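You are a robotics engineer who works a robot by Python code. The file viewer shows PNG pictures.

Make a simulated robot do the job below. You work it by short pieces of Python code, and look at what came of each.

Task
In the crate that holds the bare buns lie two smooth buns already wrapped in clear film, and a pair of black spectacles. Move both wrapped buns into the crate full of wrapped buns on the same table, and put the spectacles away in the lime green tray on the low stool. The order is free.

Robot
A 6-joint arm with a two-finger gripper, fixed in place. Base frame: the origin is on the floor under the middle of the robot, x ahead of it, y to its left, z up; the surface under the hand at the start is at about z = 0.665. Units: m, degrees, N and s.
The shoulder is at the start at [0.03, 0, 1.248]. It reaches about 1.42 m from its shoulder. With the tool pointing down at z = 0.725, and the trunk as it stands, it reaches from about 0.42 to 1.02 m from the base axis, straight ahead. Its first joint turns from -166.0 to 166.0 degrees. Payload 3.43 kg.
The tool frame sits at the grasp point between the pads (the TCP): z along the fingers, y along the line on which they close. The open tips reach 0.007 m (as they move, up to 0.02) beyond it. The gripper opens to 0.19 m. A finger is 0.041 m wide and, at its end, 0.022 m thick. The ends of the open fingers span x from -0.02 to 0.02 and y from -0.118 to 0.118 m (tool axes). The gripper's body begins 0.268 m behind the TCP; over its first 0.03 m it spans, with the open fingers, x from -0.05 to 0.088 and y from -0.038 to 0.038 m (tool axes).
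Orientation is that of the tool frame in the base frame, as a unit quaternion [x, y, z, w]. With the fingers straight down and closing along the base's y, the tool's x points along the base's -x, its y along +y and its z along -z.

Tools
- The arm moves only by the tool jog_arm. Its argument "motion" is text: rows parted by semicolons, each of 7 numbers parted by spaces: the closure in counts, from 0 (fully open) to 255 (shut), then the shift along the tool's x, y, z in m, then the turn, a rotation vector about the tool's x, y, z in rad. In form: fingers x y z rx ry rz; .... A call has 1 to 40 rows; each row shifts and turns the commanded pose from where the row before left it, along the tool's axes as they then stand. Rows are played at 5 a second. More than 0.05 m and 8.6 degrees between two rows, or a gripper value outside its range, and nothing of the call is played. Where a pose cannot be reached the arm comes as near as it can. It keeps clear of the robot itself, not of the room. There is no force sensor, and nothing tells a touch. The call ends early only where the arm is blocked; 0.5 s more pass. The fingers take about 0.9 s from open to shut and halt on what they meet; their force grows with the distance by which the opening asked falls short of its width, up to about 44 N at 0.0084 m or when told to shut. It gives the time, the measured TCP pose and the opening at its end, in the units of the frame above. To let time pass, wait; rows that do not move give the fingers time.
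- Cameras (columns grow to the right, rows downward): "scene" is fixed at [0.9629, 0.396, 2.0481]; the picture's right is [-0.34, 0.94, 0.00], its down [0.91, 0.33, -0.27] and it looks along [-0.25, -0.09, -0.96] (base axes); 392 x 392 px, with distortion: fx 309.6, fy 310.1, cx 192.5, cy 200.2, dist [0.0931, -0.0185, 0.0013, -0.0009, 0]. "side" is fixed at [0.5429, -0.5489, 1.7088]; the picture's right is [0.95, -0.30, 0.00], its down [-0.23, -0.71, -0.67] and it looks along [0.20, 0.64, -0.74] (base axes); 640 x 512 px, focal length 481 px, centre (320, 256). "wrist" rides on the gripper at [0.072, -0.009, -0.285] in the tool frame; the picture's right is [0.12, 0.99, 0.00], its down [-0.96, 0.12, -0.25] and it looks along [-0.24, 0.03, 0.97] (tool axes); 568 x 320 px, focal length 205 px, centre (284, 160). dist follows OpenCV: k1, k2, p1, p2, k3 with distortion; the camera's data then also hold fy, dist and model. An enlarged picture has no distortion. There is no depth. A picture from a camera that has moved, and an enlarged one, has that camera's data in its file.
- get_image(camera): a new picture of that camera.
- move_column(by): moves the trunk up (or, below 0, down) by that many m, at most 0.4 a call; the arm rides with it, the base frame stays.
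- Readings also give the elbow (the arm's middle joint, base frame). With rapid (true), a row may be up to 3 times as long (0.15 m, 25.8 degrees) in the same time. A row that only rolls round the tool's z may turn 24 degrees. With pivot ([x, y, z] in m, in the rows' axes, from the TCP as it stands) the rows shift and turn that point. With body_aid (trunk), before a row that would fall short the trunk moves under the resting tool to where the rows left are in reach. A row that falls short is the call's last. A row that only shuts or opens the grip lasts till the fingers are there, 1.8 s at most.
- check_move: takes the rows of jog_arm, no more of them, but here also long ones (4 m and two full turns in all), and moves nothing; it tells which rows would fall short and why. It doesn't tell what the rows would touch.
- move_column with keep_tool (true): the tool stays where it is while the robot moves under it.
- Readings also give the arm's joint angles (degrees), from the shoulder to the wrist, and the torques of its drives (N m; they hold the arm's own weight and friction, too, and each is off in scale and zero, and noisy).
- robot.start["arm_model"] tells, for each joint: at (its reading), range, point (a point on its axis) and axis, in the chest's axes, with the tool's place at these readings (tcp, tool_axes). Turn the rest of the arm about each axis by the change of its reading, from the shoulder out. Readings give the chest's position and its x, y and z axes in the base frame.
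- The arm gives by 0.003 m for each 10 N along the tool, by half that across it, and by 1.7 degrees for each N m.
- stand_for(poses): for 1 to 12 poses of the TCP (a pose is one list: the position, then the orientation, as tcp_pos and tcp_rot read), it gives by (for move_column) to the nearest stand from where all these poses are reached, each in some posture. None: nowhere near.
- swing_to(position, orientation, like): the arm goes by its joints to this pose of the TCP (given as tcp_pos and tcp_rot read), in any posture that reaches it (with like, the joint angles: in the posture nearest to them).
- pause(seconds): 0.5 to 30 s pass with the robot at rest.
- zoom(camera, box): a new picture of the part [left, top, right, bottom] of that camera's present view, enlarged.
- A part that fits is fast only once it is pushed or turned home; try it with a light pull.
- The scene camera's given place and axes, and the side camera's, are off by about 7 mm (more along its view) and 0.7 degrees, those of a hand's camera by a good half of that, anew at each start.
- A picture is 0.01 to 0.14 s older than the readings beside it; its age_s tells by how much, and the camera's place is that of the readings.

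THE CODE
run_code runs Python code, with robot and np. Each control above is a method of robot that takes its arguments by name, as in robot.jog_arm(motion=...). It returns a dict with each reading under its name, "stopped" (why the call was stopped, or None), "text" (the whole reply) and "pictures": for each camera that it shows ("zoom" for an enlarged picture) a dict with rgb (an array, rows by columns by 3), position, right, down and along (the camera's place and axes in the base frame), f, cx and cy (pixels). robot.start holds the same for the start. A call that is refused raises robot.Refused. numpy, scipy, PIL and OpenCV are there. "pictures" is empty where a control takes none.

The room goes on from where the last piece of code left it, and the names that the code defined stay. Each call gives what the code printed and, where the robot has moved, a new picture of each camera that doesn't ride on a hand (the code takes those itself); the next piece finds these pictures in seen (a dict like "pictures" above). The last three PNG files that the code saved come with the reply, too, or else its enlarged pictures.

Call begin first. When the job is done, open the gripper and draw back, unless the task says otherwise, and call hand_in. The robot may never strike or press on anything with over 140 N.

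Request:
begin()

```text
The code runs in /workdir/runs/start0.
t: 0.0
tcp_pos: [0.6097, 0.5035, 1.0485]
tcp_rot: [0.0, 1.0, 0.0, 0.0]
grip_width: 0.1899
joint angles: [-41.0, 37.8, 0.0, 86.2, 0.0, 55.9, 41.0]
joint torques: [-1.41, -47.66, -2.49, -14.26, 0.54, -0.29, -0.55]
elbow: [0.3208, 0.2507, 1.6719]
trunk travel left (down, up): [-0.225, 0.215]
chest position: [0.0006, -0.0003, 1.2482]
chest axes: [[1.0, -0.0001, -0.0008], [0.0001, 1.0, -0.0001], [0.0008, 0.0001, 1.0]]
at 0 s; pictures: scene, side
```

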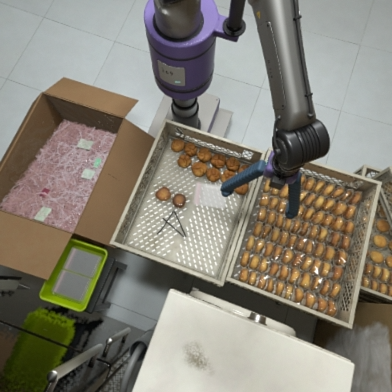

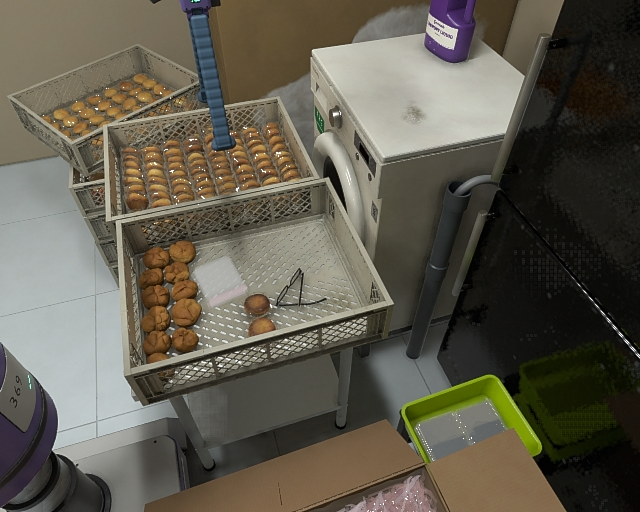

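```python
from PIL import Image
import json
print(robot.start.keys())
print(robot.start['arm_model'])
def save(p,name,scale=1):
    im=Image.fromarray(np.asarray(p['rgb']).astype(np.uint8))
    if scale!=1: im=im.resize((int(im.width*scale),int(im.height*scale)),Image.LANCZOS)
    im.save(name)
r=robot.get_image(camera='wrist'); pw=r['pictures']['wrist']; save(pw,'w.png',2)
print({k:v for k,v in pw.items() if k!='rgb'})
r=robot.zoom(camera='side',box=[180,230,350,366]); z1=r['pictures']['zoom']; save(z1,'z1.png')
print({k:v for k,v in z1.items() if k!='rgb'}, z1['rgb'].shape)
r=robot.zoom(camera='scene',box=[110,115,260,265]); z2=r['pictures']['zoom']; save(z2,'z2.png')
print({k:v for k,v in z2.items() if k!='rgb'}, z2['rgb'].shape)
for c in robot.start['pictures']:
    print(c,{k:v for k,v in robot.start['pictures'][c].items() if k!='rgb'})
```

```text
dict_keys(['stopped', 'text', 't', 'tcp_pos', 'tcp_rot', 'grip_width', 'joint angles', 'joint torques', 'elbow', 'trunk travel left (down, up)', 'chest position', 'chest axes', 'pictures', 'arm_model'])
{'at': [-40.98, 37.85, 0.0, 86.25, 0.0, 55.91, 40.98], 'range': [[-164.0, 164.0], [-84.0, 118.0], [0.0, 0.0], [2.0, 147.0], [-164.0, 164.0], [-115.0, 115.0], [-172.0, 172.0]], 'point': [[0.0292, -0.0001, -0.1765], [0.029, -0.0001, 0.0015], [0.1081, 0.0687, 0.1366], [0.3195, 0.2525, 0.4243], [0.4246, 0.3438, 0.3845], [0.6076, 0.5026, 0.2208], [0.6076, 0.5026, 0.1508]], 'axis': [[0.0008, 0.0001, -1.0], [-0.6558, 0.7549, -0.0004], [0.0, 0.0, 0.0], [-0.6558, 0.7549, -0.0004], [0.6256, 0.5432, -0.56], [-0.6559, 0.7549, -0.0005], [0.0008, 0.0001, -1.0]], 'slides': [False, False, False, False, False, False, False], 'tcp': [0.6079, 0.5026, -0.1942], 'tool_axes': [[-1.0, 0.0, -0.0008], [0.0, 1.0, 0.0001], [0.0008, 0.0001, -1.0]]}
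{'position': array([0.5358, 0.4945, 1.3348]), 'right': array([-0.1197,  0.9928, -0.0011]), 'down': array([0.9622, 0.1163, 0.2461]), 'along': array([ 0.2445,  0.0284, -0.9693]), 'f': 205.3, 'cx': 284.0, 'cy': 160.0, 'age_s': 0.016}
{'position': array([ 0.5429, -0.5489,  1.7088]), 'right': array([ 0.9528, -0.3036,  0.    ]), 'down': array([-0.2251, -0.7063, -0.6712]), 'along': array([ 0.2038,  0.6395, -0.7413]), 'f': 1812.3, 'cx': 527.1, 'cy': 97.9, 'age_s': 0.024} (512, 640, 3)
{'position': array([0.9629, 0.396 , 2.0481]), 'right': array([-0.3413,  0.94  ,  0.    ]), 'down': array([ 0.905 ,  0.3286, -0.2702]), 'along': array([-0.254 , -0.0922, -0.9628]), 'f': 814.0, 'cx': 215.2, 'cy': 222.5, 'age_s': 0.043} (392, 392, 3)
scene {'position': array([0.9629, 0.396 , 2.0481]), 'right': array([-0.3413,  0.94  ,  0.    ]), 'down': array([ 0.905 ,  0.3286, -0.2702]), 'along': array([-0.254 , -0.0922, -0.9628]), 'f': 309.6, 'cx': 192.5, 'cy': 200.2, 'fy': 310.1, 'dist': array([ 0.0931, -0.0185,  0.0013, -0.0009,  0.    ]), 'model': 'radial', 'age_s': 0.043}
wrist {'position': array([0.5358, 0.4945, 1.3348]), 'right': array([-0.1197,  0.9928, -0.0011]), 'down': array([0.9622, 0.1163, 0.2461]), 'along': array([ 0.2445,  0.0284, -0.9693]), 'f': 205.3, 'cx': 284.0, 'cy': 160.0, 'age_s': 0.016}
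side {'position': array([ 0.5429, -0.5489,  1.7088]), 'right': array([ 0.9528, -0.3036,  0.    ]), 'down': array([-0.2251, -0.7063, -0.6712]), 'along': array([ 0.2038,  0.6395, -0.7413]), 'f': 481.4, 'cx': 320.0, 'cy': 256.0, 'age_s': 0.024}
at 0 s; pictures: w.png, z1.png, z2.png
```

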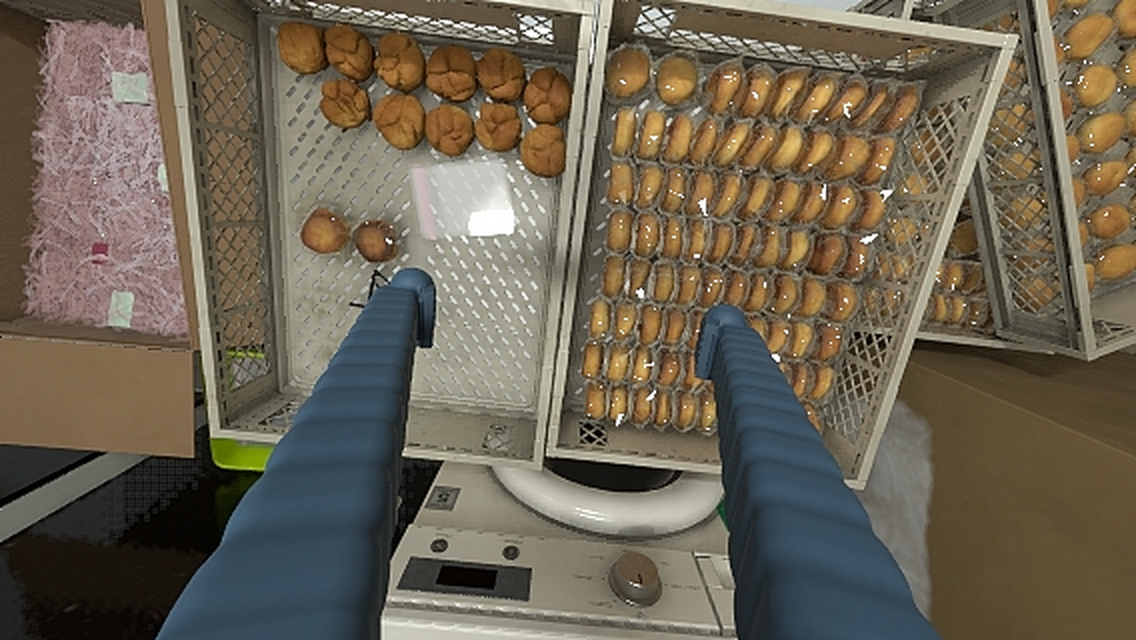

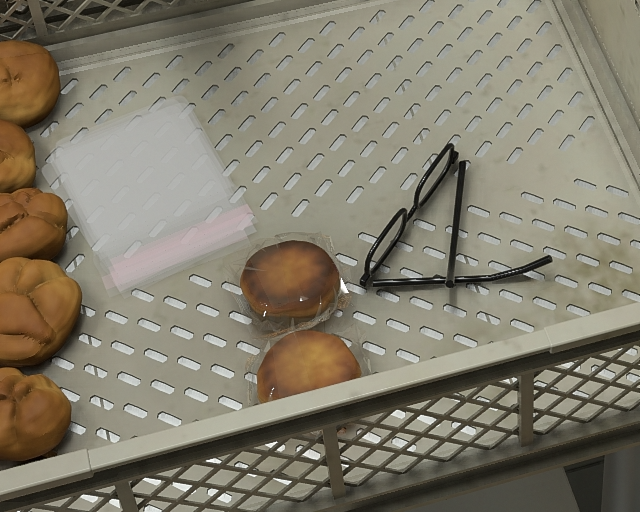

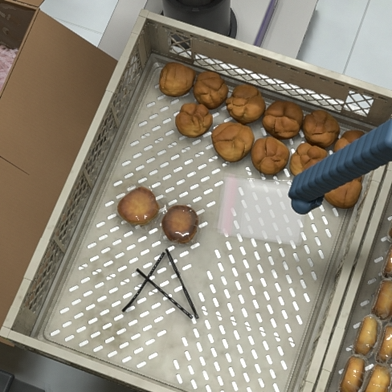

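```python
import cv2
from scipy.spatial.transform import Rotation as Rot
def ray(p,u,v):
    if 'dist' in p and p.get('dist') is not None:
        K=np.array([[p['f'],0,p['cx']],[0,p.get('fy',p['f']),p['cy']],[0,0,1.]])
        x,y=cv2.undistortPoints(np.array([[[u,v]]],float),K,np.array(p['dist'],float))[0,0]
    else:
        x=(u-p['cx'])/p['f']; y=(v-p['cy'])/p['f']
    d=np.array(p['right'])*x+np.array(p['down'])*y+np.array(p['along'])
    return np.array(p['position'],float), d/np.linalg.norm(d)
def tri(*obs):
    A=np.zeros((3,3)); b=np.zeros(3); R=[]
    for p,u,v in obs:
        o,d=ray(p,u,v); M=np.eye(3)-np.outer(d,d); A+=M; b+=M@o; R.append((o,M))
    X=np.linalg.solve(A,b)
    return X.round(4), [round(float(np.linalg.norm(M@(X-o))),4) for o,M in R]
def onz(p,u,v,z):
    o,d=ray(p,u,v); return (o+d*(z-o[2])/d[2]).round(4)
def proj(p,X):
    d=np.array(X,float)-p['position']; x=d@p['right']/(d@p['along']); y=d@p['down']/(d@p['along'])
    if 'dist' in p and p.get('dist') is not None:
        k1,k2,p1,p2,k3=p['dist']; r2=x*x+y*y; s=1+k1*r2+k2*r2*r2+k3*r2**3
        x,y=x*s+2*p1*x*y+p2*(r2+2*x*x), y*s+p1*(r2+2*y*y)+2*p2*x*y
    return np.array([p['f']*x+p['cx'], p.get('fy',p['f'])*y+p['cy']])
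print('bunA',tri((z1,290,275),(z2,181,222),(pw,376/2,240/2)))
print('bunB',tri((z1,309,365),(z2,138,205),(pw,324/2,231/2)))
print('hinge near',tri((z1,365,283),(z2,166,250)))
print('hinge far',tri((z1,455,150),(z2,195,318)))
print('tip long',tri((z1,550,259),(z2,124,310)))
print('tip cross',tri((z1,450,284),(z2,138,270)))
S=robot.start['pictures']
r=robot.zoom(camera='side',box=[380,350,560,494]); z3=r['pictures']['zoom']; save(z3,'z3.png')
r=robot.zoom(camera='scene',box=[20,220,130,330]); z4=r['pictures']['zoom']; save(z4,'z4.png',2)
r=robot.zoom(camera='scene',box=[215,150,395,330]); z5=r['pictures']['zoom']; save(z5,'z5.png',2)
```

```text
bunA (array([0.6154, 0.2107, 0.6984]), [0.0038, 0.0103, 0.0094])
bunB (array([0.6116, 0.1321, 0.7005]), [0.0047, 0.0116, 0.0096])
hinge near (array([0.6707, 0.204 , 0.679 ]), [0.0069, 0.0069])
hinge far (array([0.7644, 0.2938, 0.6889]), [0.0085, 0.0085])
tip long (array([0.7962, 0.1762, 0.6921]), [0.0051, 0.0051])
tip cross (array([0.7238, 0.1739, 0.6952]), [0.0061, 0.0061])
Traceback (most recent call last):
  File "code2", line 35, in <module>
    r=robot.zoom(camera='scene',box=[215,150,395,330]); z5=r['pictures']['zoom']; save(z5,'z5.png',2)
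Refused: 395 is not a number from 0 to 392
at 0 s; pictures: z3.png, z4.png
```

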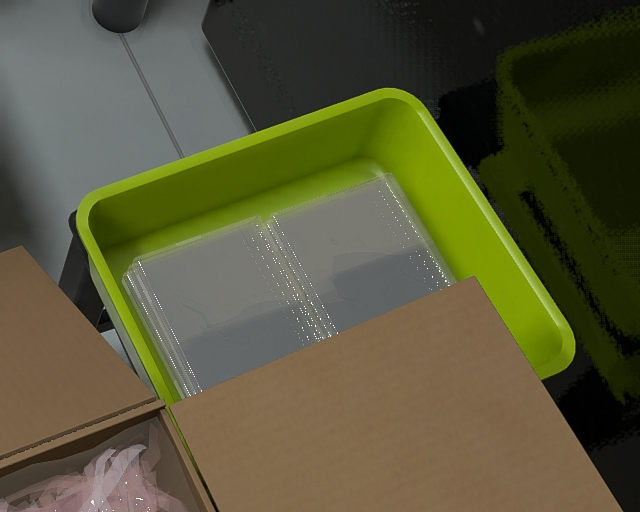

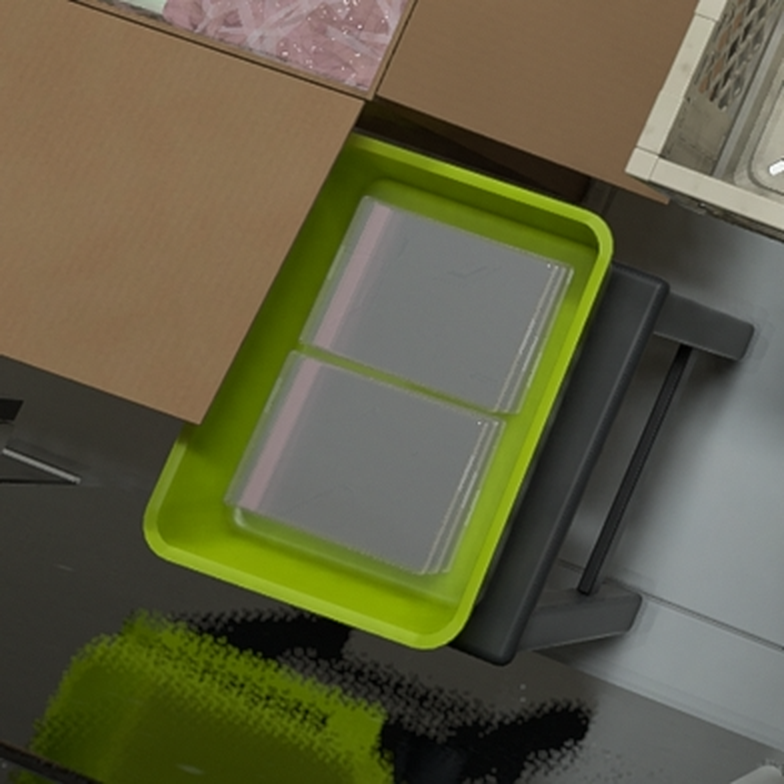

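```python
r=robot.zoom(camera='scene',box=[212,150,392,330]); z5=r['pictures']['zoom']; save(z5,'z5.png',2)
r=robot.zoom(camera='side',box=[90,80,330,272]); z6=r['pictures']['zoom']; save(z6,'z6.png',2)
print('tray c1 (near robot, +y)',tri((z3,82,200),(z4,607/2,222/2)))
print('tray c2 (far, +y)',tri((z3,402,90),(z4,447/2,645/2)))
print('tray c3 (far, -y)',tri((z3,573,360),(z4,148/2,545/2)))
print('flap corner',tri((z3,475,277),(z4,200/2,425/2)))
print('box corner',tri((z3,168,403),(z4,365/2,98/2)))
print('flap2 corner',tri((z3,22,247),(z4,668/2,203/2)))
print('bag corner',tri((z3,390,174),(z4,440/2,573/2)))
print('bag corner',tri((z3,133,260),(z4,570/2,267/2)))
sc=S['scene']; sd=S['side']
print('crate1 corners')
print(tri((sc,111,243),(sd,393,303),(pw,211/2,437/2)))
print(tri((sc,165,120),(sd,125,375)))
print(tri((sc,221,285),(sd,327,179),(pw,541/2,470/2)))
print('crate2')
print(tri((sc,352,328),(sd,278,98),(pw,863/2,489/2)))
print(tri((sc,381,181),(sd,104,125),(pw,1018/2,35/2)))
```

```text
tray c1 (near robot, +y) (array([ 0.936 , -0.0703,  0.4645]), [0.0034, 0.0034])
tray c2 (far, +y) (array([ 1.2288, -0.0581,  0.45  ]), [0.0057, 0.0057])
tray c3 (far, -y) (array([ 1.242 , -0.2828,  0.4333]), [0.0066, 0.0066])
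flap corner (array([ 1.1454, -0.2374,  0.5504]), [0.0044, 0.0044])
box corner (array([ 0.915 , -0.2426,  0.5222]), [0.0049, 0.0049])
flap2 corner (array([ 0.904 , -0.0589,  0.3754]), [0.0061, 0.0061])
bag corner (array([ 1.2005, -0.1001,  0.4009]), [0.0002, 0.0002])
bag corner (array([ 0.9742, -0.1021,  0.3977]), [0.003, 0.003])
crate1 corners
(array([0.9054, 0.0315, 0.8114]), [0.007, 0.0025, 0.0078])
(array([0.3147, 0.0347, 0.8007]), [0.0098, 0.0098])
(array([0.9048, 0.4993, 0.8107]), [0.0115, 0.0088, 0.0076])
crate2
(array([0.8804, 0.984 , 0.8084]), [0.0083, 0.0103, 0.0094])
(array([0.2914, 0.9683, 0.8242]), [0.0104, 0.0086, 0.0097])
at 0 s; pictures: z5.png, z6.png
```

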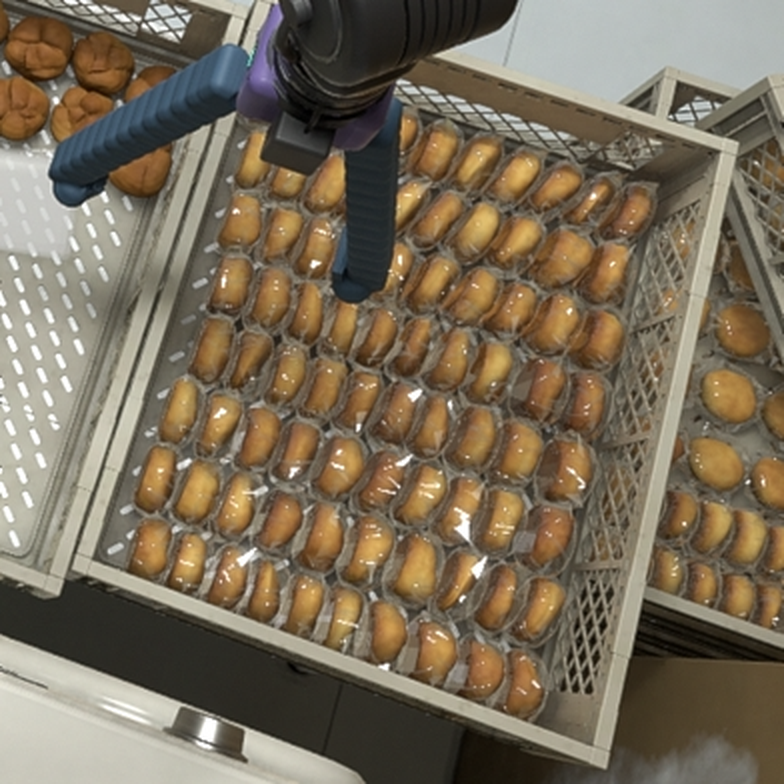

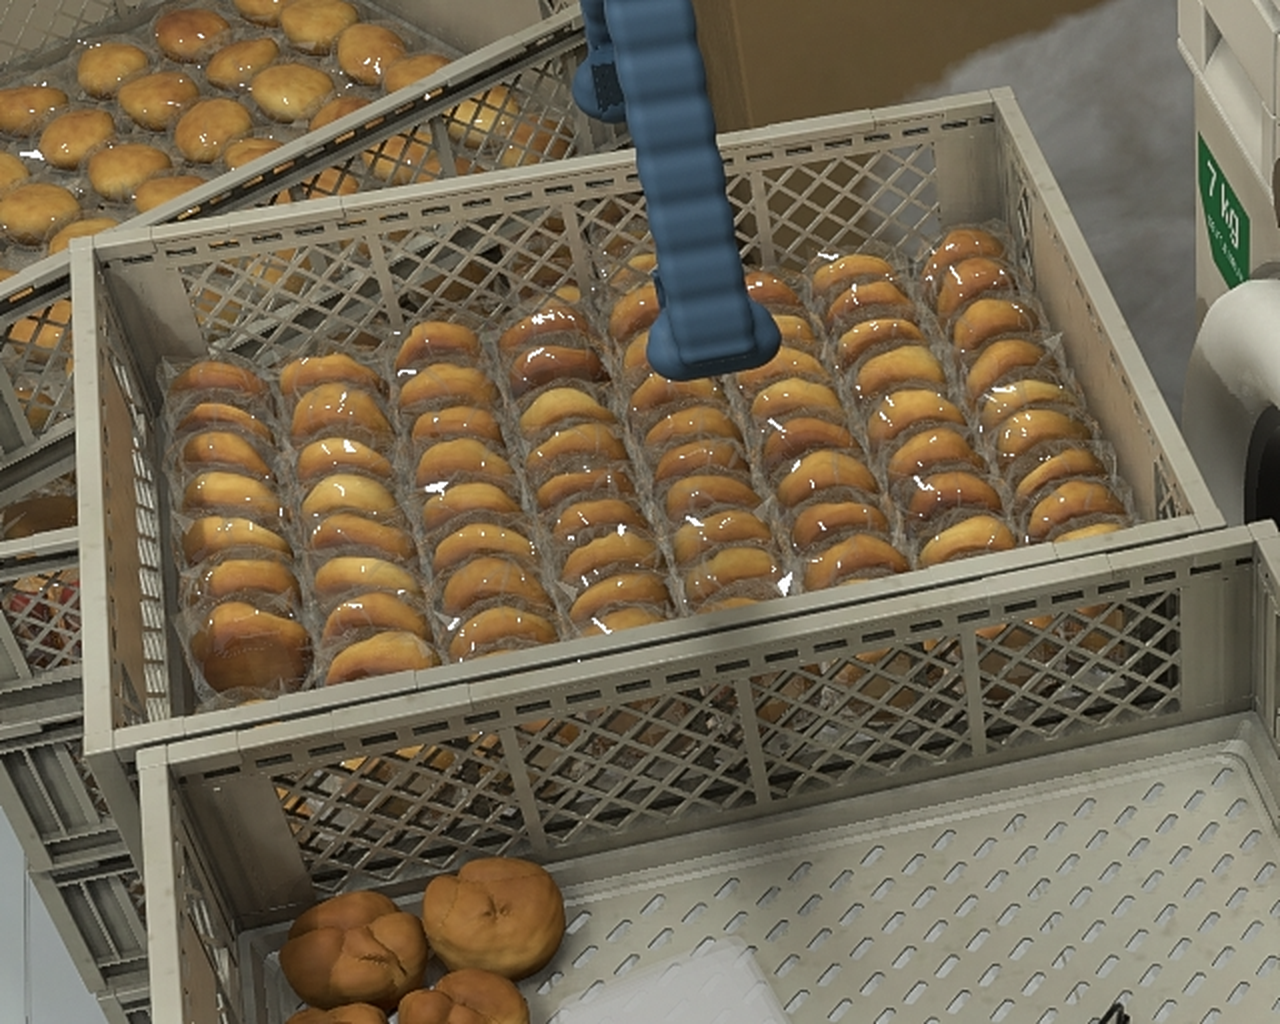

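```python
state={'r':robot.start,'g':0}
def pose():
    r=state['r']; return np.array(r['tcp_pos'],float), Rot.from_quat(r['tcp_rot'])
def Rdown(yaw=0.0):
    return Rot.from_euler('z',yaw,degrees=True)*Rot.from_quat([0,1,0,0])
def rows_to(p0,R0,p1,R1,g,step=0.04,astep=7.0):
    dp=np.array(p1)-p0; rv=(R0.inv()*R1).as_rotvec()
    n=max(1,int(np.ceil(np.linalg.norm(dp)/step)),int(np.ceil(np.degrees(np.linalg.norm(rv))/astep)))
    rows=[]; R=R0
    for i in range(n):
        d=R.inv().apply(dp/n)
        rows.append([g,*d,*(rv/n)]); R=R*Rot.from_rotvec(rv/n)
    return rows
def fmt(rows): return '; '.join(' '.join([str(int(round(r[0])))]+['%.5f'%x for x in r[1:]]) for r in rows)
def show(r):
    R=Rot.from_quat(r['tcp_rot'])
    print('t',r['t'],'pos',r['tcp_pos'],'z-axis',R.apply([0,0,1]).round(3),'y-axis',R.apply([0,1,0]).round(3),'w',r['grip_width'],'stop',r['stopped'],'\n  q',r['joint angles'],'tq',r['joint torques'],'trunk',r['trunk travel left (down, up)'])
def go(p=None,R=None,g=None,step=0.04,astep=7.0,quiet=False,**kw):
    p0,R0=pose()
    if p is None: p=p0
    if R is None: R=R0
    if g is None: g=state['g']
    rows=rows_to(p0,R0,p,R,g,step,astep)
    for i in range(0,len(rows),40):
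        r=robot.jog_arm(motion=fmt(rows[i:i+40]),**kw); state['r']=r; state['g']=g
        if r['stopped']: break
    if not quiet: show(r)
    return r
def grip(g,n=1):
    r=robot.jog_arm(motion=fmt([[g,0,0,0,0,0,0]]*n)); state['r']=r; state['g']=g; show(r); return r
def chk(p,R):
    p0,R0=pose()
    r=robot.check_move(motion=fmt(rows_to(p0,R0,p,R,state['g'],0.1,15)))
    print(r['text'])
def wimg(): return robot.get_image(camera='wrist')['pictures']['wrist']
def zoomat(cam,X,half,full=None):
    if full is None: full=wimg() if cam=='wrist' else S[cam]
    H,W=full['rgb'].shape[:2]
    u,v=proj(full,X); hh=half*H/W
    u=min(max(u,half),W-half); v=min(max(v,hh),H-hh)
    return robot.zoom(camera=cam,box=[int(u-half),int(v-hh),int(u+half),int(v+hh)])['pictures']['zoom']
r=go([0.62,0.22,0.98],Rdown(0))
print(r['text'])
w1=wimg(); save(w1,'w.png',2)
wz1=zoomat('wrist',[0.69,0.2,0.69],75,w1); save(wz1,'wz.png',2)
```

```text
t 2.9 pos [0.6194, 0.219, 0.9823] z-axis [-0.002  0.    -1.   ] y-axis [0. 1. 0.] w 0.1899 stop None 
  q [-20.4, 30.8, 0.0, 112.0, 0.0, 37.2, 20.4] tq [-0.4, -38.73, -3.45, -11.15, 0.47, -0.13, -0.56] trunk [-0.225, 0.215]
t: 2.9
tcp_pos: [0.6194, 0.219, 0.9823]
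tcp_rot: [0.0, 1.0, 0.0, -0.001]
grip_width: 0.1899
joint angles: [-20.4, 30.8, 0.0, 112.0, 0.0, 37.2, 20.4]
joint torques: [-0.4, -38.73, -3.45, -11.15, 0.47, -0.13, -0.56]
elbow: [0.3405, 0.1166, 1.7136]
joints allow a turn about the tool's z of: [150.0, -190.0]
trunk travel left (down, up): [-0.225, 0.215]
chest position: [0.0006, -0.0004, 1.2482]
chest axes: [[1.0, -0.0001, -0.0008], [0.0001, 1.0, -0.0001], [0.0008, 0.0001, 1.0]]
at 3 s; pictures: scene, side, w.png, wz.png
```

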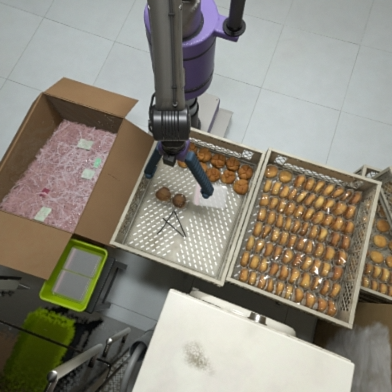

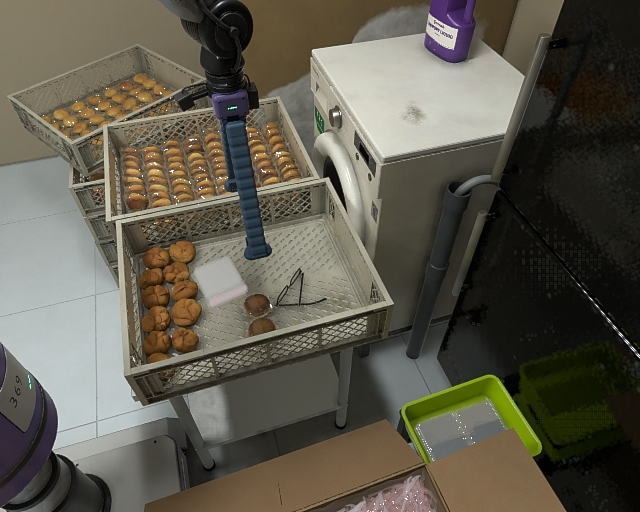

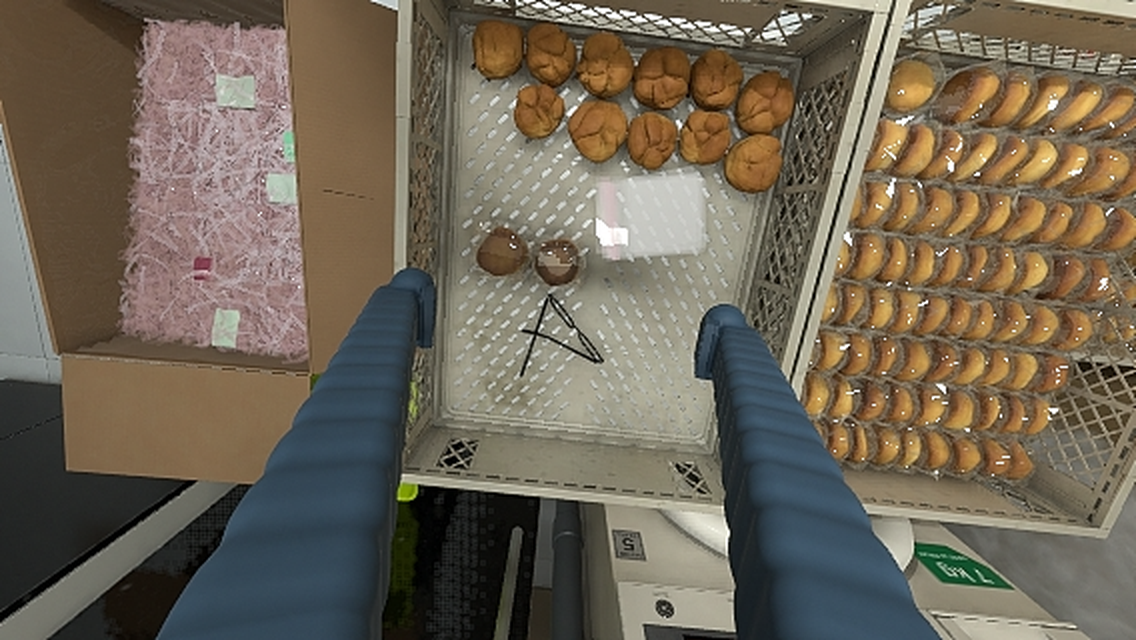

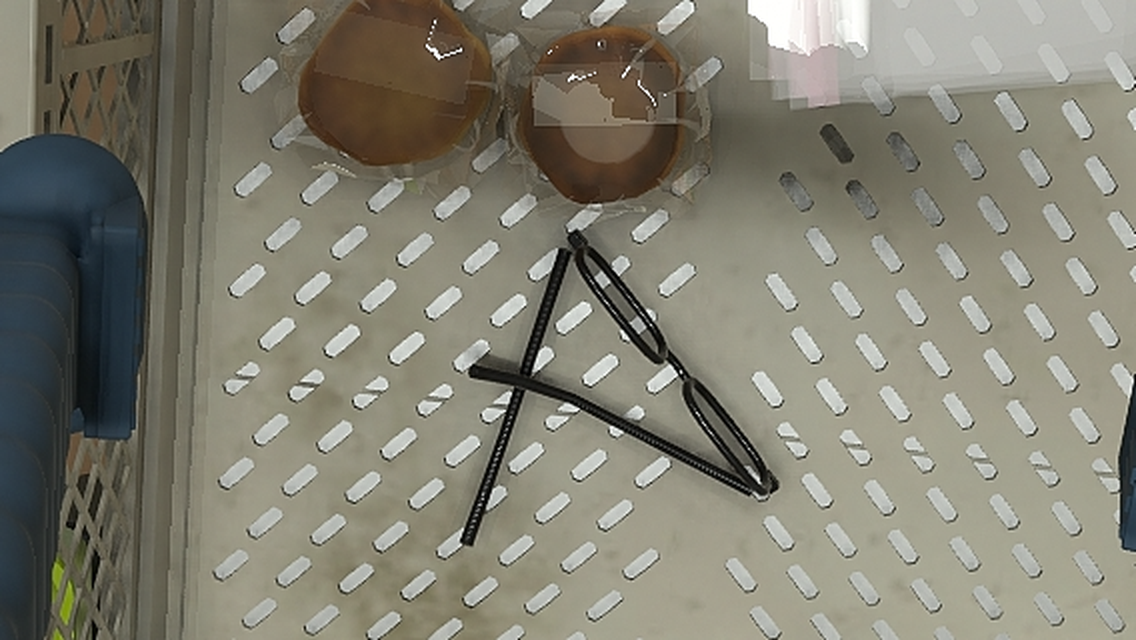

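```python
r=go([0.72,0.33,0.92],Rdown(0))
w2=wimg(); wz2=zoomat('wrist',[0.69,0.2,0.69],80,w2); save(wz2,'wz2.png',2)
grip(255)
zs=zoomat('side',np.array(state['r']['tcp_pos'])+[0,0,0.02],54); save(zs,'zs.png',1)
wc=wimg(); zc=zoomat('wrist',state['r']['tcp_pos'],70,wc); save(zc,'zc.png',2)
print(proj(zs,state['r']['tcp_pos']),proj(zc,state['r']['tcp_pos'])*2)
```

```text
t 4.4 pos [0.7187, 0.3284, 0.9205] z-axis [-0.004 -0.002 -1.   ] y-axis [-0.     1.    -0.002] w 0.1899 stop None 
  q [-25.5, 45.1, 0.0, 91.5, -0.1, 43.7, 25.6] tq [-1.84, -50.63, -4.63, -11.77, 0.43, -0.09, -0.33] trunk [-0.225, 0.215]
t 5.9 pos [0.7189, 0.3283, 0.9205] z-axis [-0.004  0.002 -1.   ] y-axis [0.    1.    0.002] w 0.0002 stop None 
  q [-25.5, 45.0, 0.0, 91.6, 0.1, 43.5, 25.5] tq [-1.19, -50.17, -4.02, -12.33, 0.45, -0.07, -0.56] trunk [-0.225, 0.215]
[324.81282486 297.45413959] [568.3384053  325.20362087]
at 6 s; pictures: scene, side, wz2.png, zs.png, zc.png
```

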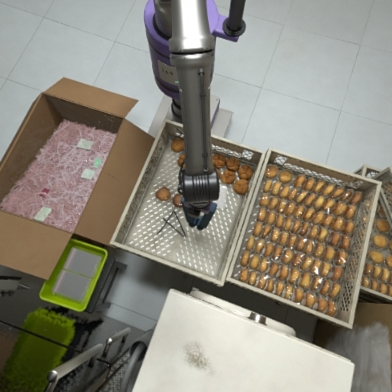

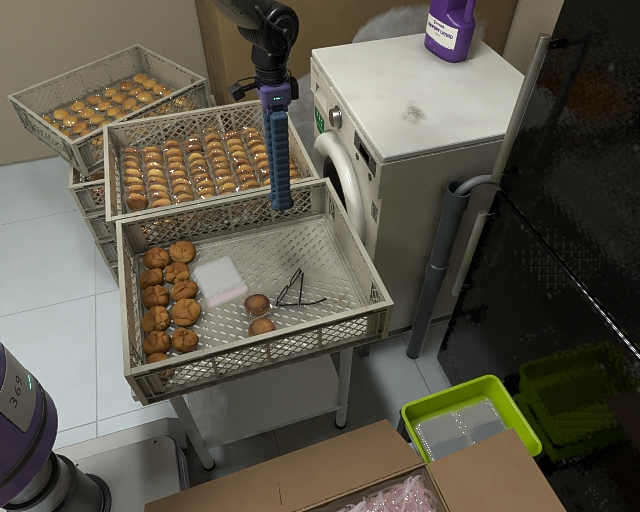

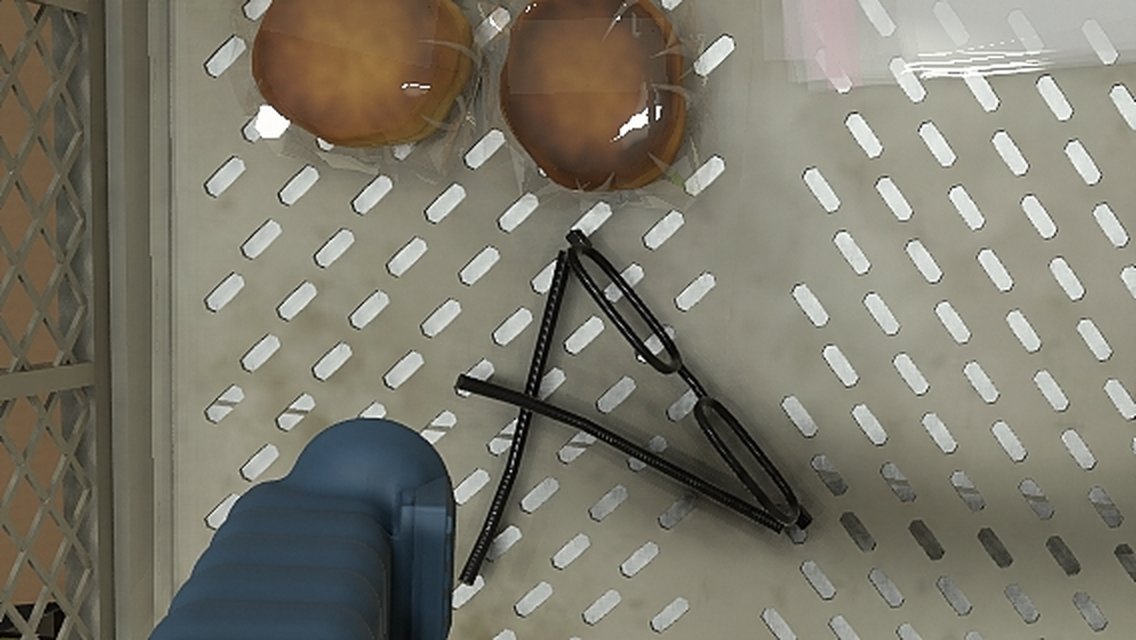

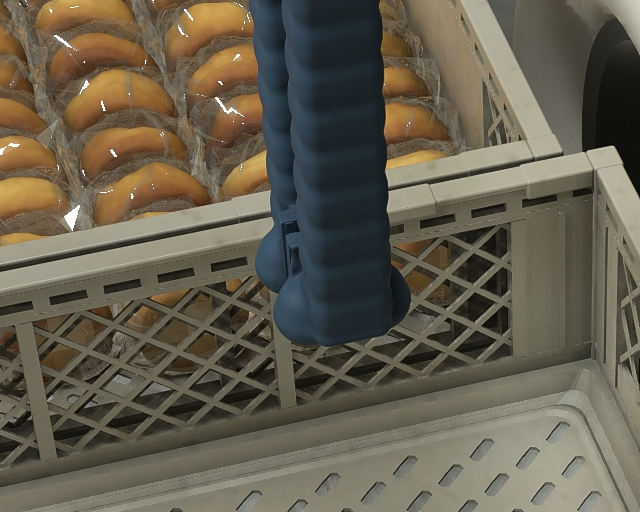

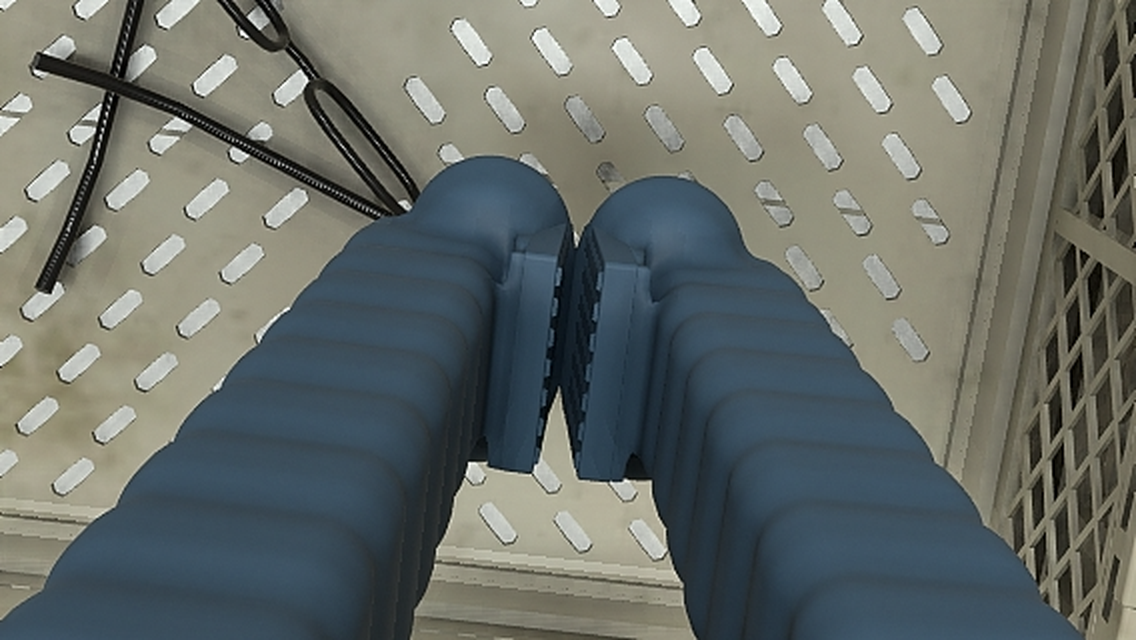

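```python
def T2(a,b,pa=None,pb=None):
    return tri((pa or wz1,a[0]/2,a[1]/2),(pb or wz2,b[0]/2,b[1]/2))
print('hinge near',T2((576,238),(576,238)))
print('hinge far',T2((772,485),(805,520)))
print('bridge',T2((676,366),(690,381)))
print('tip long',T2((467,543),(467,582)))
print('tip cross',T2((473,371),(459,383)))
print('t1 start',T2((565,252),(564,254)))
print('t2 start',T2((748,492),(781,527)))
print('slot',T2((677,280),(695,291)))
print('slot',T2((649,226),(663,230)))
print('slot',T2((251,179),(224,177)))
print('slot',T2((780,292),(807,304)))
print('slot',T2((821,246),(819,190)),T2((821,246),(850,250)))
grip(0)
r=go([0.66,0.24,0.90],Rdown(90),astep=8)
w3=wimg(); save(w3,'w.png',2); wz3=zoomat('wrist',[0.69,0.2,0.69],110,w3); save(wz3,'wz3.png',2)
```

```text
hinge near (array([0.6604, 0.1972, 0.6742]), [0.0007, 0.0007])
hinge far (array([0.7518, 0.2875, 0.6748]), [0.0003, 0.0003])
bridge (array([0.7051, 0.2422, 0.6811]), [0.0004, 0.0004])
tip long (array([0.7872, 0.1676, 0.6859]), [0.0005, 0.0005])
tip cross (array([0.7139, 0.1636, 0.6916]), [0.0008, 0.0008])
t1 start (array([0.6663, 0.1936, 0.675 ]), [0.0007, 0.0007])
t2 start (array([0.7561, 0.2786, 0.6736]), [0.0001, 0.0001])
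slot (array([0.6743, 0.239 , 0.6645]), [0.0005, 0.0005])
slot (array([0.6543, 0.2254, 0.6621]), [0.0005, 0.0005])
slot (array([0.6547, 0.0668, 0.6602]), [0.0005, 0.0005])
slot (array([0.6738, 0.2801, 0.667 ]), [0.0007, 0.0007])
slot (array([0.6373, 0.2844, 0.7453]), [0.0019, 0.0019]) (array([0.6532, 0.2935, 0.6679]), [0.0005, 0.0005])
t 7.3 pos [0.7182, 0.3291, 0.9203] z-axis [ 0.002  0.004 -1.   ] y-axis [-0.     1.     0.004] w 0.1894 stop None 
  q [-25.4, 44.9, 0.0, 92.0, 0.2, 43.0, 25.3] tq [-1.46, -50.27, -3.89, -11.45, 0.46, -0.21, -0.66] trunk [-0.225, 0.215]
t 10.2 pos [0.661, 0.2438, 0.9015] z-axis [ 0.004 -0.004 -1.   ] y-axis [-1.    -0.    -0.004] w 0.1894 stop None 
  q [-21.2, 40.2, 0.0, 106.6, -0.7, 33.0, -68.1] tq [-0.89, -45.06, -3.83, -10.35, 0.32, -0.22, -0.83] trunk [-0.225, 0.215]
at 10 s; pictures: scene, side, w.png, wz3.png
```

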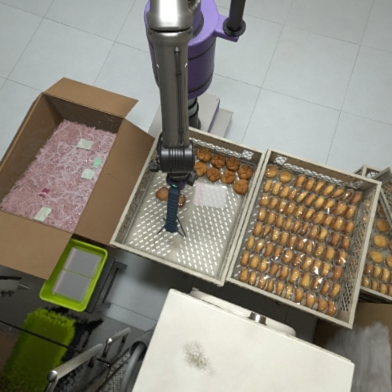

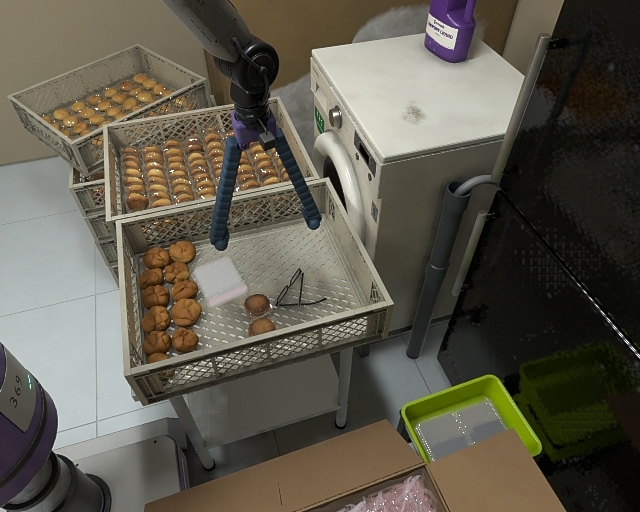

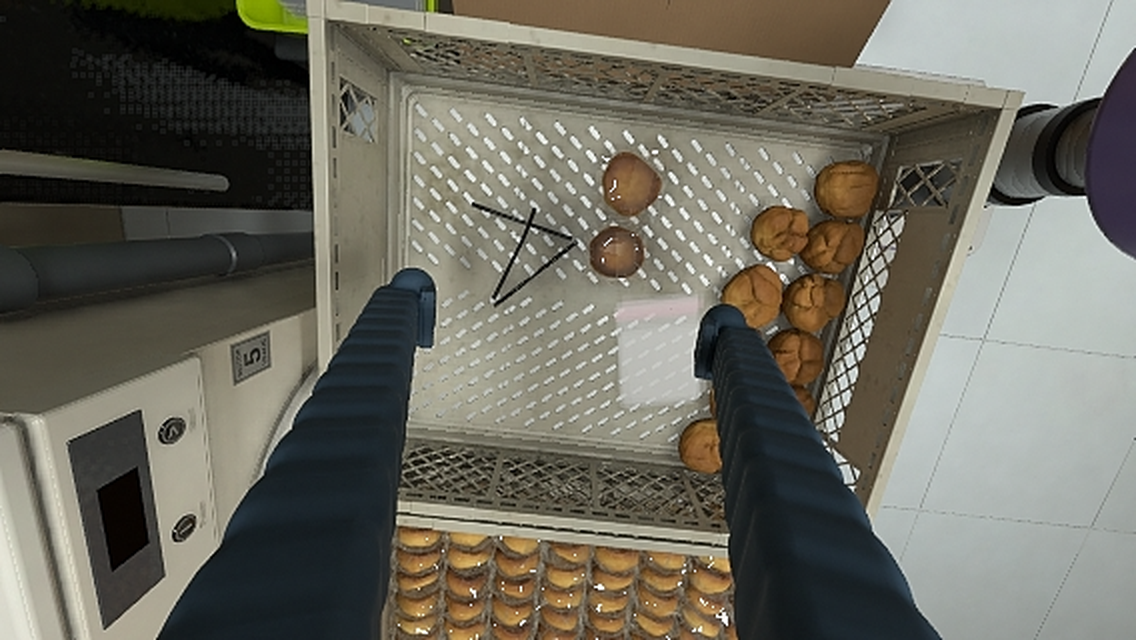

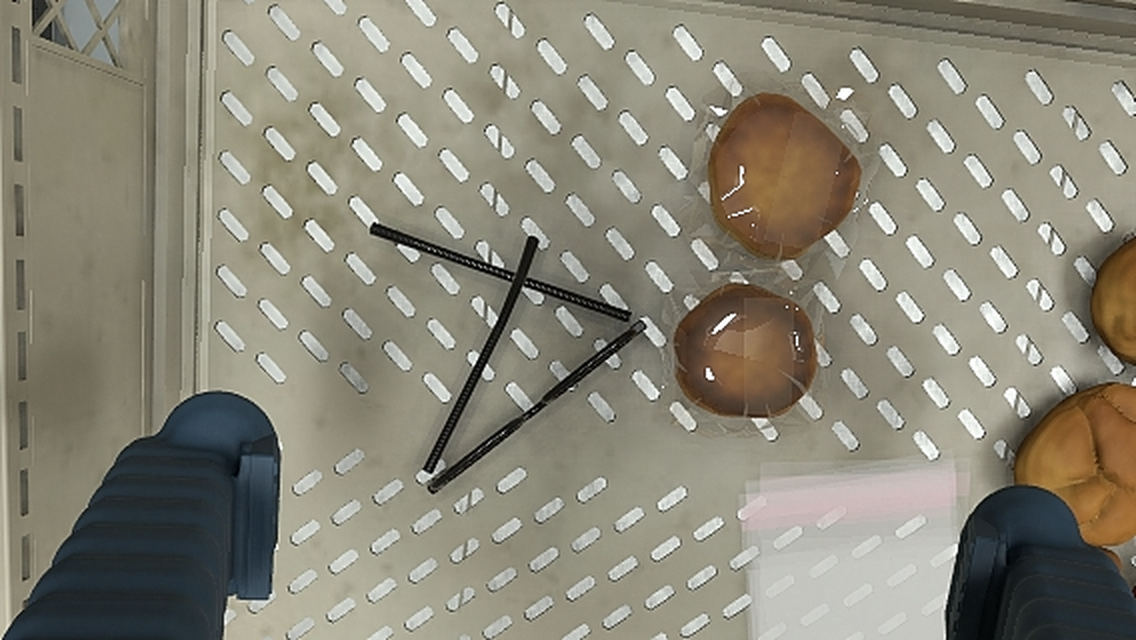

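```python
def O(p,u,v,z): return onz(p,u/2,v/2,z)
for n,a,b,c,z in [('hn',(576,238),(576,238),(642,324),0.676),('hf',(772,485),(805,520),(432,489),0.676),('tl',(467,543),(467,582),(373,229),0.688),('tc',(473,371),(459,383),(533,239),0.693),('t1s',(565,252),(564,254),(629,316),0.676),('t2s',(748,492),(781,527),(428,470),0.676)]:
    print(n,O(wz1,*a,z),O(wz2,*b,z),O(wz3,*c,z),tri((wz1,a[0]/2,a[1]/2),(wz2,b[0]/2,b[1]/2),(wz3,c[0]/2,c[1]/2)))
print('bunA',O(wz1,603,114,0.683),O(wz3,746,350,0.683), [O(wz3,*q,0.683) for q in [(674,352),(818,350),(745,283),(750,417)]])
print('bunB',O(wz1,395,78,0.683),O(wz3,784,176,0.683), [O(wz3,*q,0.683) for q in [(709,180),(861,180),(770,93),(790,259)]])
print('bag',[O(wz3,*q,0.667) for q in [(742,490),(968,465)]])
def Rtilt(az,tilt,yaw):
    # tool z leans outward toward azimuth az by tilt
    ax=np.array([np.sin(np.radians(az)),-np.cos(np.radians(az)),0])
    return Rot.from_rotvec(ax*np.radians(tilt))*Rdown(yaw)
for P in ([1.0,-0.16,0.43],[1.05,-0.16,0.43],[1.08,-0.16,0.43]):
  for t in (0,10,20):
    R=Rtilt(-9,t,0)
    r=robot.stand_for(poses=[list(P)+list(R.as_quat())])
    print(P,t,R.apply([0,0,1]).round(2),r['text'])
```

```text
hn [0.6595 0.1977 0.676 ] [0.6609 0.1972 0.676 ] [0.6566 0.1976 0.676 ] (array([0.6587, 0.1978, 0.68  ]), [0.0, 0.0021, 0.0021])
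hf [0.7512 0.2876 0.676 ] [0.7518 0.2874 0.676 ] [0.7496 0.2893 0.676 ] (array([0.7496, 0.2876, 0.6815]), [0.0008, 0.0012, 0.001])
tl [0.7859 0.168  0.688 ] [0.787  0.1679 0.688 ] [0.7834 0.1693 0.688 ] (array([0.784 , 0.169 , 0.6926]), [0.0007, 0.0018, 0.0017])
tc [0.7128 0.1642 0.693 ] [0.7144 0.1635 0.693 ] [0.7104 0.1651 0.693 ] (array([0.7116, 0.165 , 0.6982]), [0.0005, 0.0021, 0.0017])
t1s [0.6655 0.1941 0.676 ] [0.6669 0.1933 0.676 ] [0.6632 0.1946 0.676 ] (array([0.6648, 0.1944, 0.681 ]), [0.0004, 0.0019, 0.0016])
t2s [0.7553 0.2783 0.676 ] [0.7555 0.2789 0.676 ] [0.7522 0.28   0.676 ] (array([0.753 , 0.2786, 0.6817]), [0.001, 0.0015, 0.0016])
bunA [0.6097 0.2028 0.683 ] [0.6067 0.2034 0.683 ] [array([0.6402, 0.2083, 0.683 ]), array([0.5731, 0.1994, 0.683 ]), array([0.6117, 0.173 , 0.683 ]), array([0.6001, 0.2345, 0.683 ])]
bunB [0.6056 0.124  0.683 ] [0.601  0.1242 0.683 ] [array([0.6345, 0.1299, 0.683 ]), array([0.5662, 0.1218, 0.683 ]), array([0.6127, 0.0902, 0.683 ]), array([0.5926, 0.1599, 0.683 ])]
bag [array([0.5965, 0.2734, 0.667 ]), array([0.4866, 0.2475, 0.667 ])]
[1.0, -0.16, 0.43] 0 [ 0.  0. -1.] by: None
[1.0, -0.16, 0.43] 10 [ 0.17 -0.03 -0.98] by: -0.2
[1.0, -0.16, 0.43] 20 [ 0.34 -0.05 -0.94] by: -0.2
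[1.05, -0.16, 0.43] 0 [ 0.  0. -1.] by: None
[1.05, -0.16, 0.43] 10 [ 0.17 -0.03 -0.98] by: None
[1.05, -0.16, 0.43] 20 [ 0.34 -0.05 -0.94] by: -0.2
[1.08, -0.16, 0.43] 0 [ 0.  0. -1.] by: None
[1.08, -0.16, 0.43] 10 [ 0.17 -0.03 -0.98] by: None
[1.08, -0.16, 0.43] 20 [ 0.34 -0.05 -0.94] by: -0.2
at 10 s; pictures: scene, side
```

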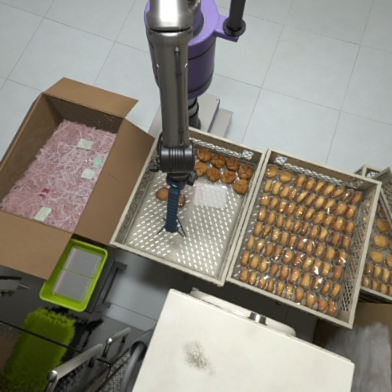

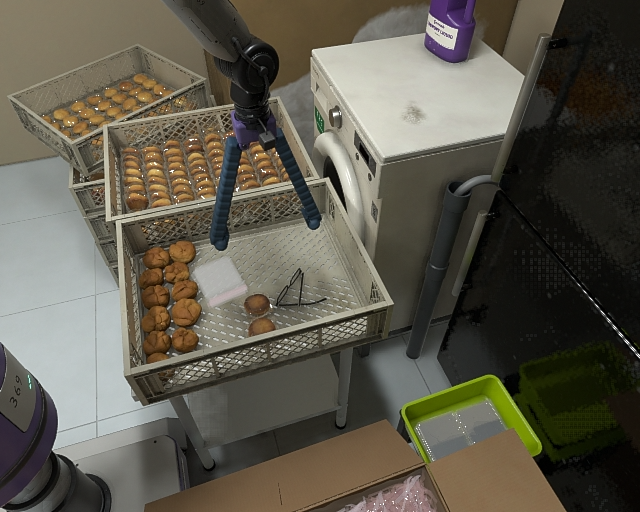

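```python
r=go([0.55,0.60,0.95],Rdown(45),astep=8)
r=go([0.50,0.66,0.93],Rdown(0),astep=8)
w4=wimg(); save(w4,'w.png',2); wz4=zoomat('wrist',[0.42,0.63,0.70],110,w4); save(wz4,'wz4.png',2)
r=go([0.60,0.76,0.93],Rdown(0),astep=8)
w5=wimg(); wz5=zoomat('wrist',[0.46,0.65,0.70],110,w5); save(wz5,'wz5.png',2)
```

```text
t 12.9 pos [0.5497, 0.5957, 0.9501] z-axis [-0.002 -0.001 -1.   ] y-axis [-0.707  0.707  0.001] w 0.1894 stop None 
  q [-49.0, 45.4, 0.0, 85.7, 0.1, 48.9, 3.9] tq [-1.24, -50.41, -5.0, -13.58, 0.31, -0.36, -0.57] trunk [-0.225, 0.215]
t 14.7 pos [0.5003, 0.6608, 0.9274] z-axis [ 0.002  0.002 -1.   ] y-axis [-0.     1.     0.002] w 0.1894 stop None 
  q [-54.6, 48.4, 0.0, 82.5, 0.0, 48.9, 54.6] tq [-1.99, -52.31, -3.91, -13.47, 0.53, -0.21, -0.51] trunk [-0.225, 0.215]
t 16.0 pos [0.5974, 0.7611, 0.9329] z-axis [-0.008 -0.01  -1.   ] y-axis [-0.    1.   -0.01] w 0.1894 stop None 
  q [-53.2, 64.6, 0.0, 45.0, 0.2, 71.1, 53.1] tq [-3.15, -58.48, -4.04, -16.28, 0.36, 0.29, -0.6] trunk [-0.225, 0.215]
at 16 s; pictures: scene, side, w.png, wz4.png, wz5.png
```

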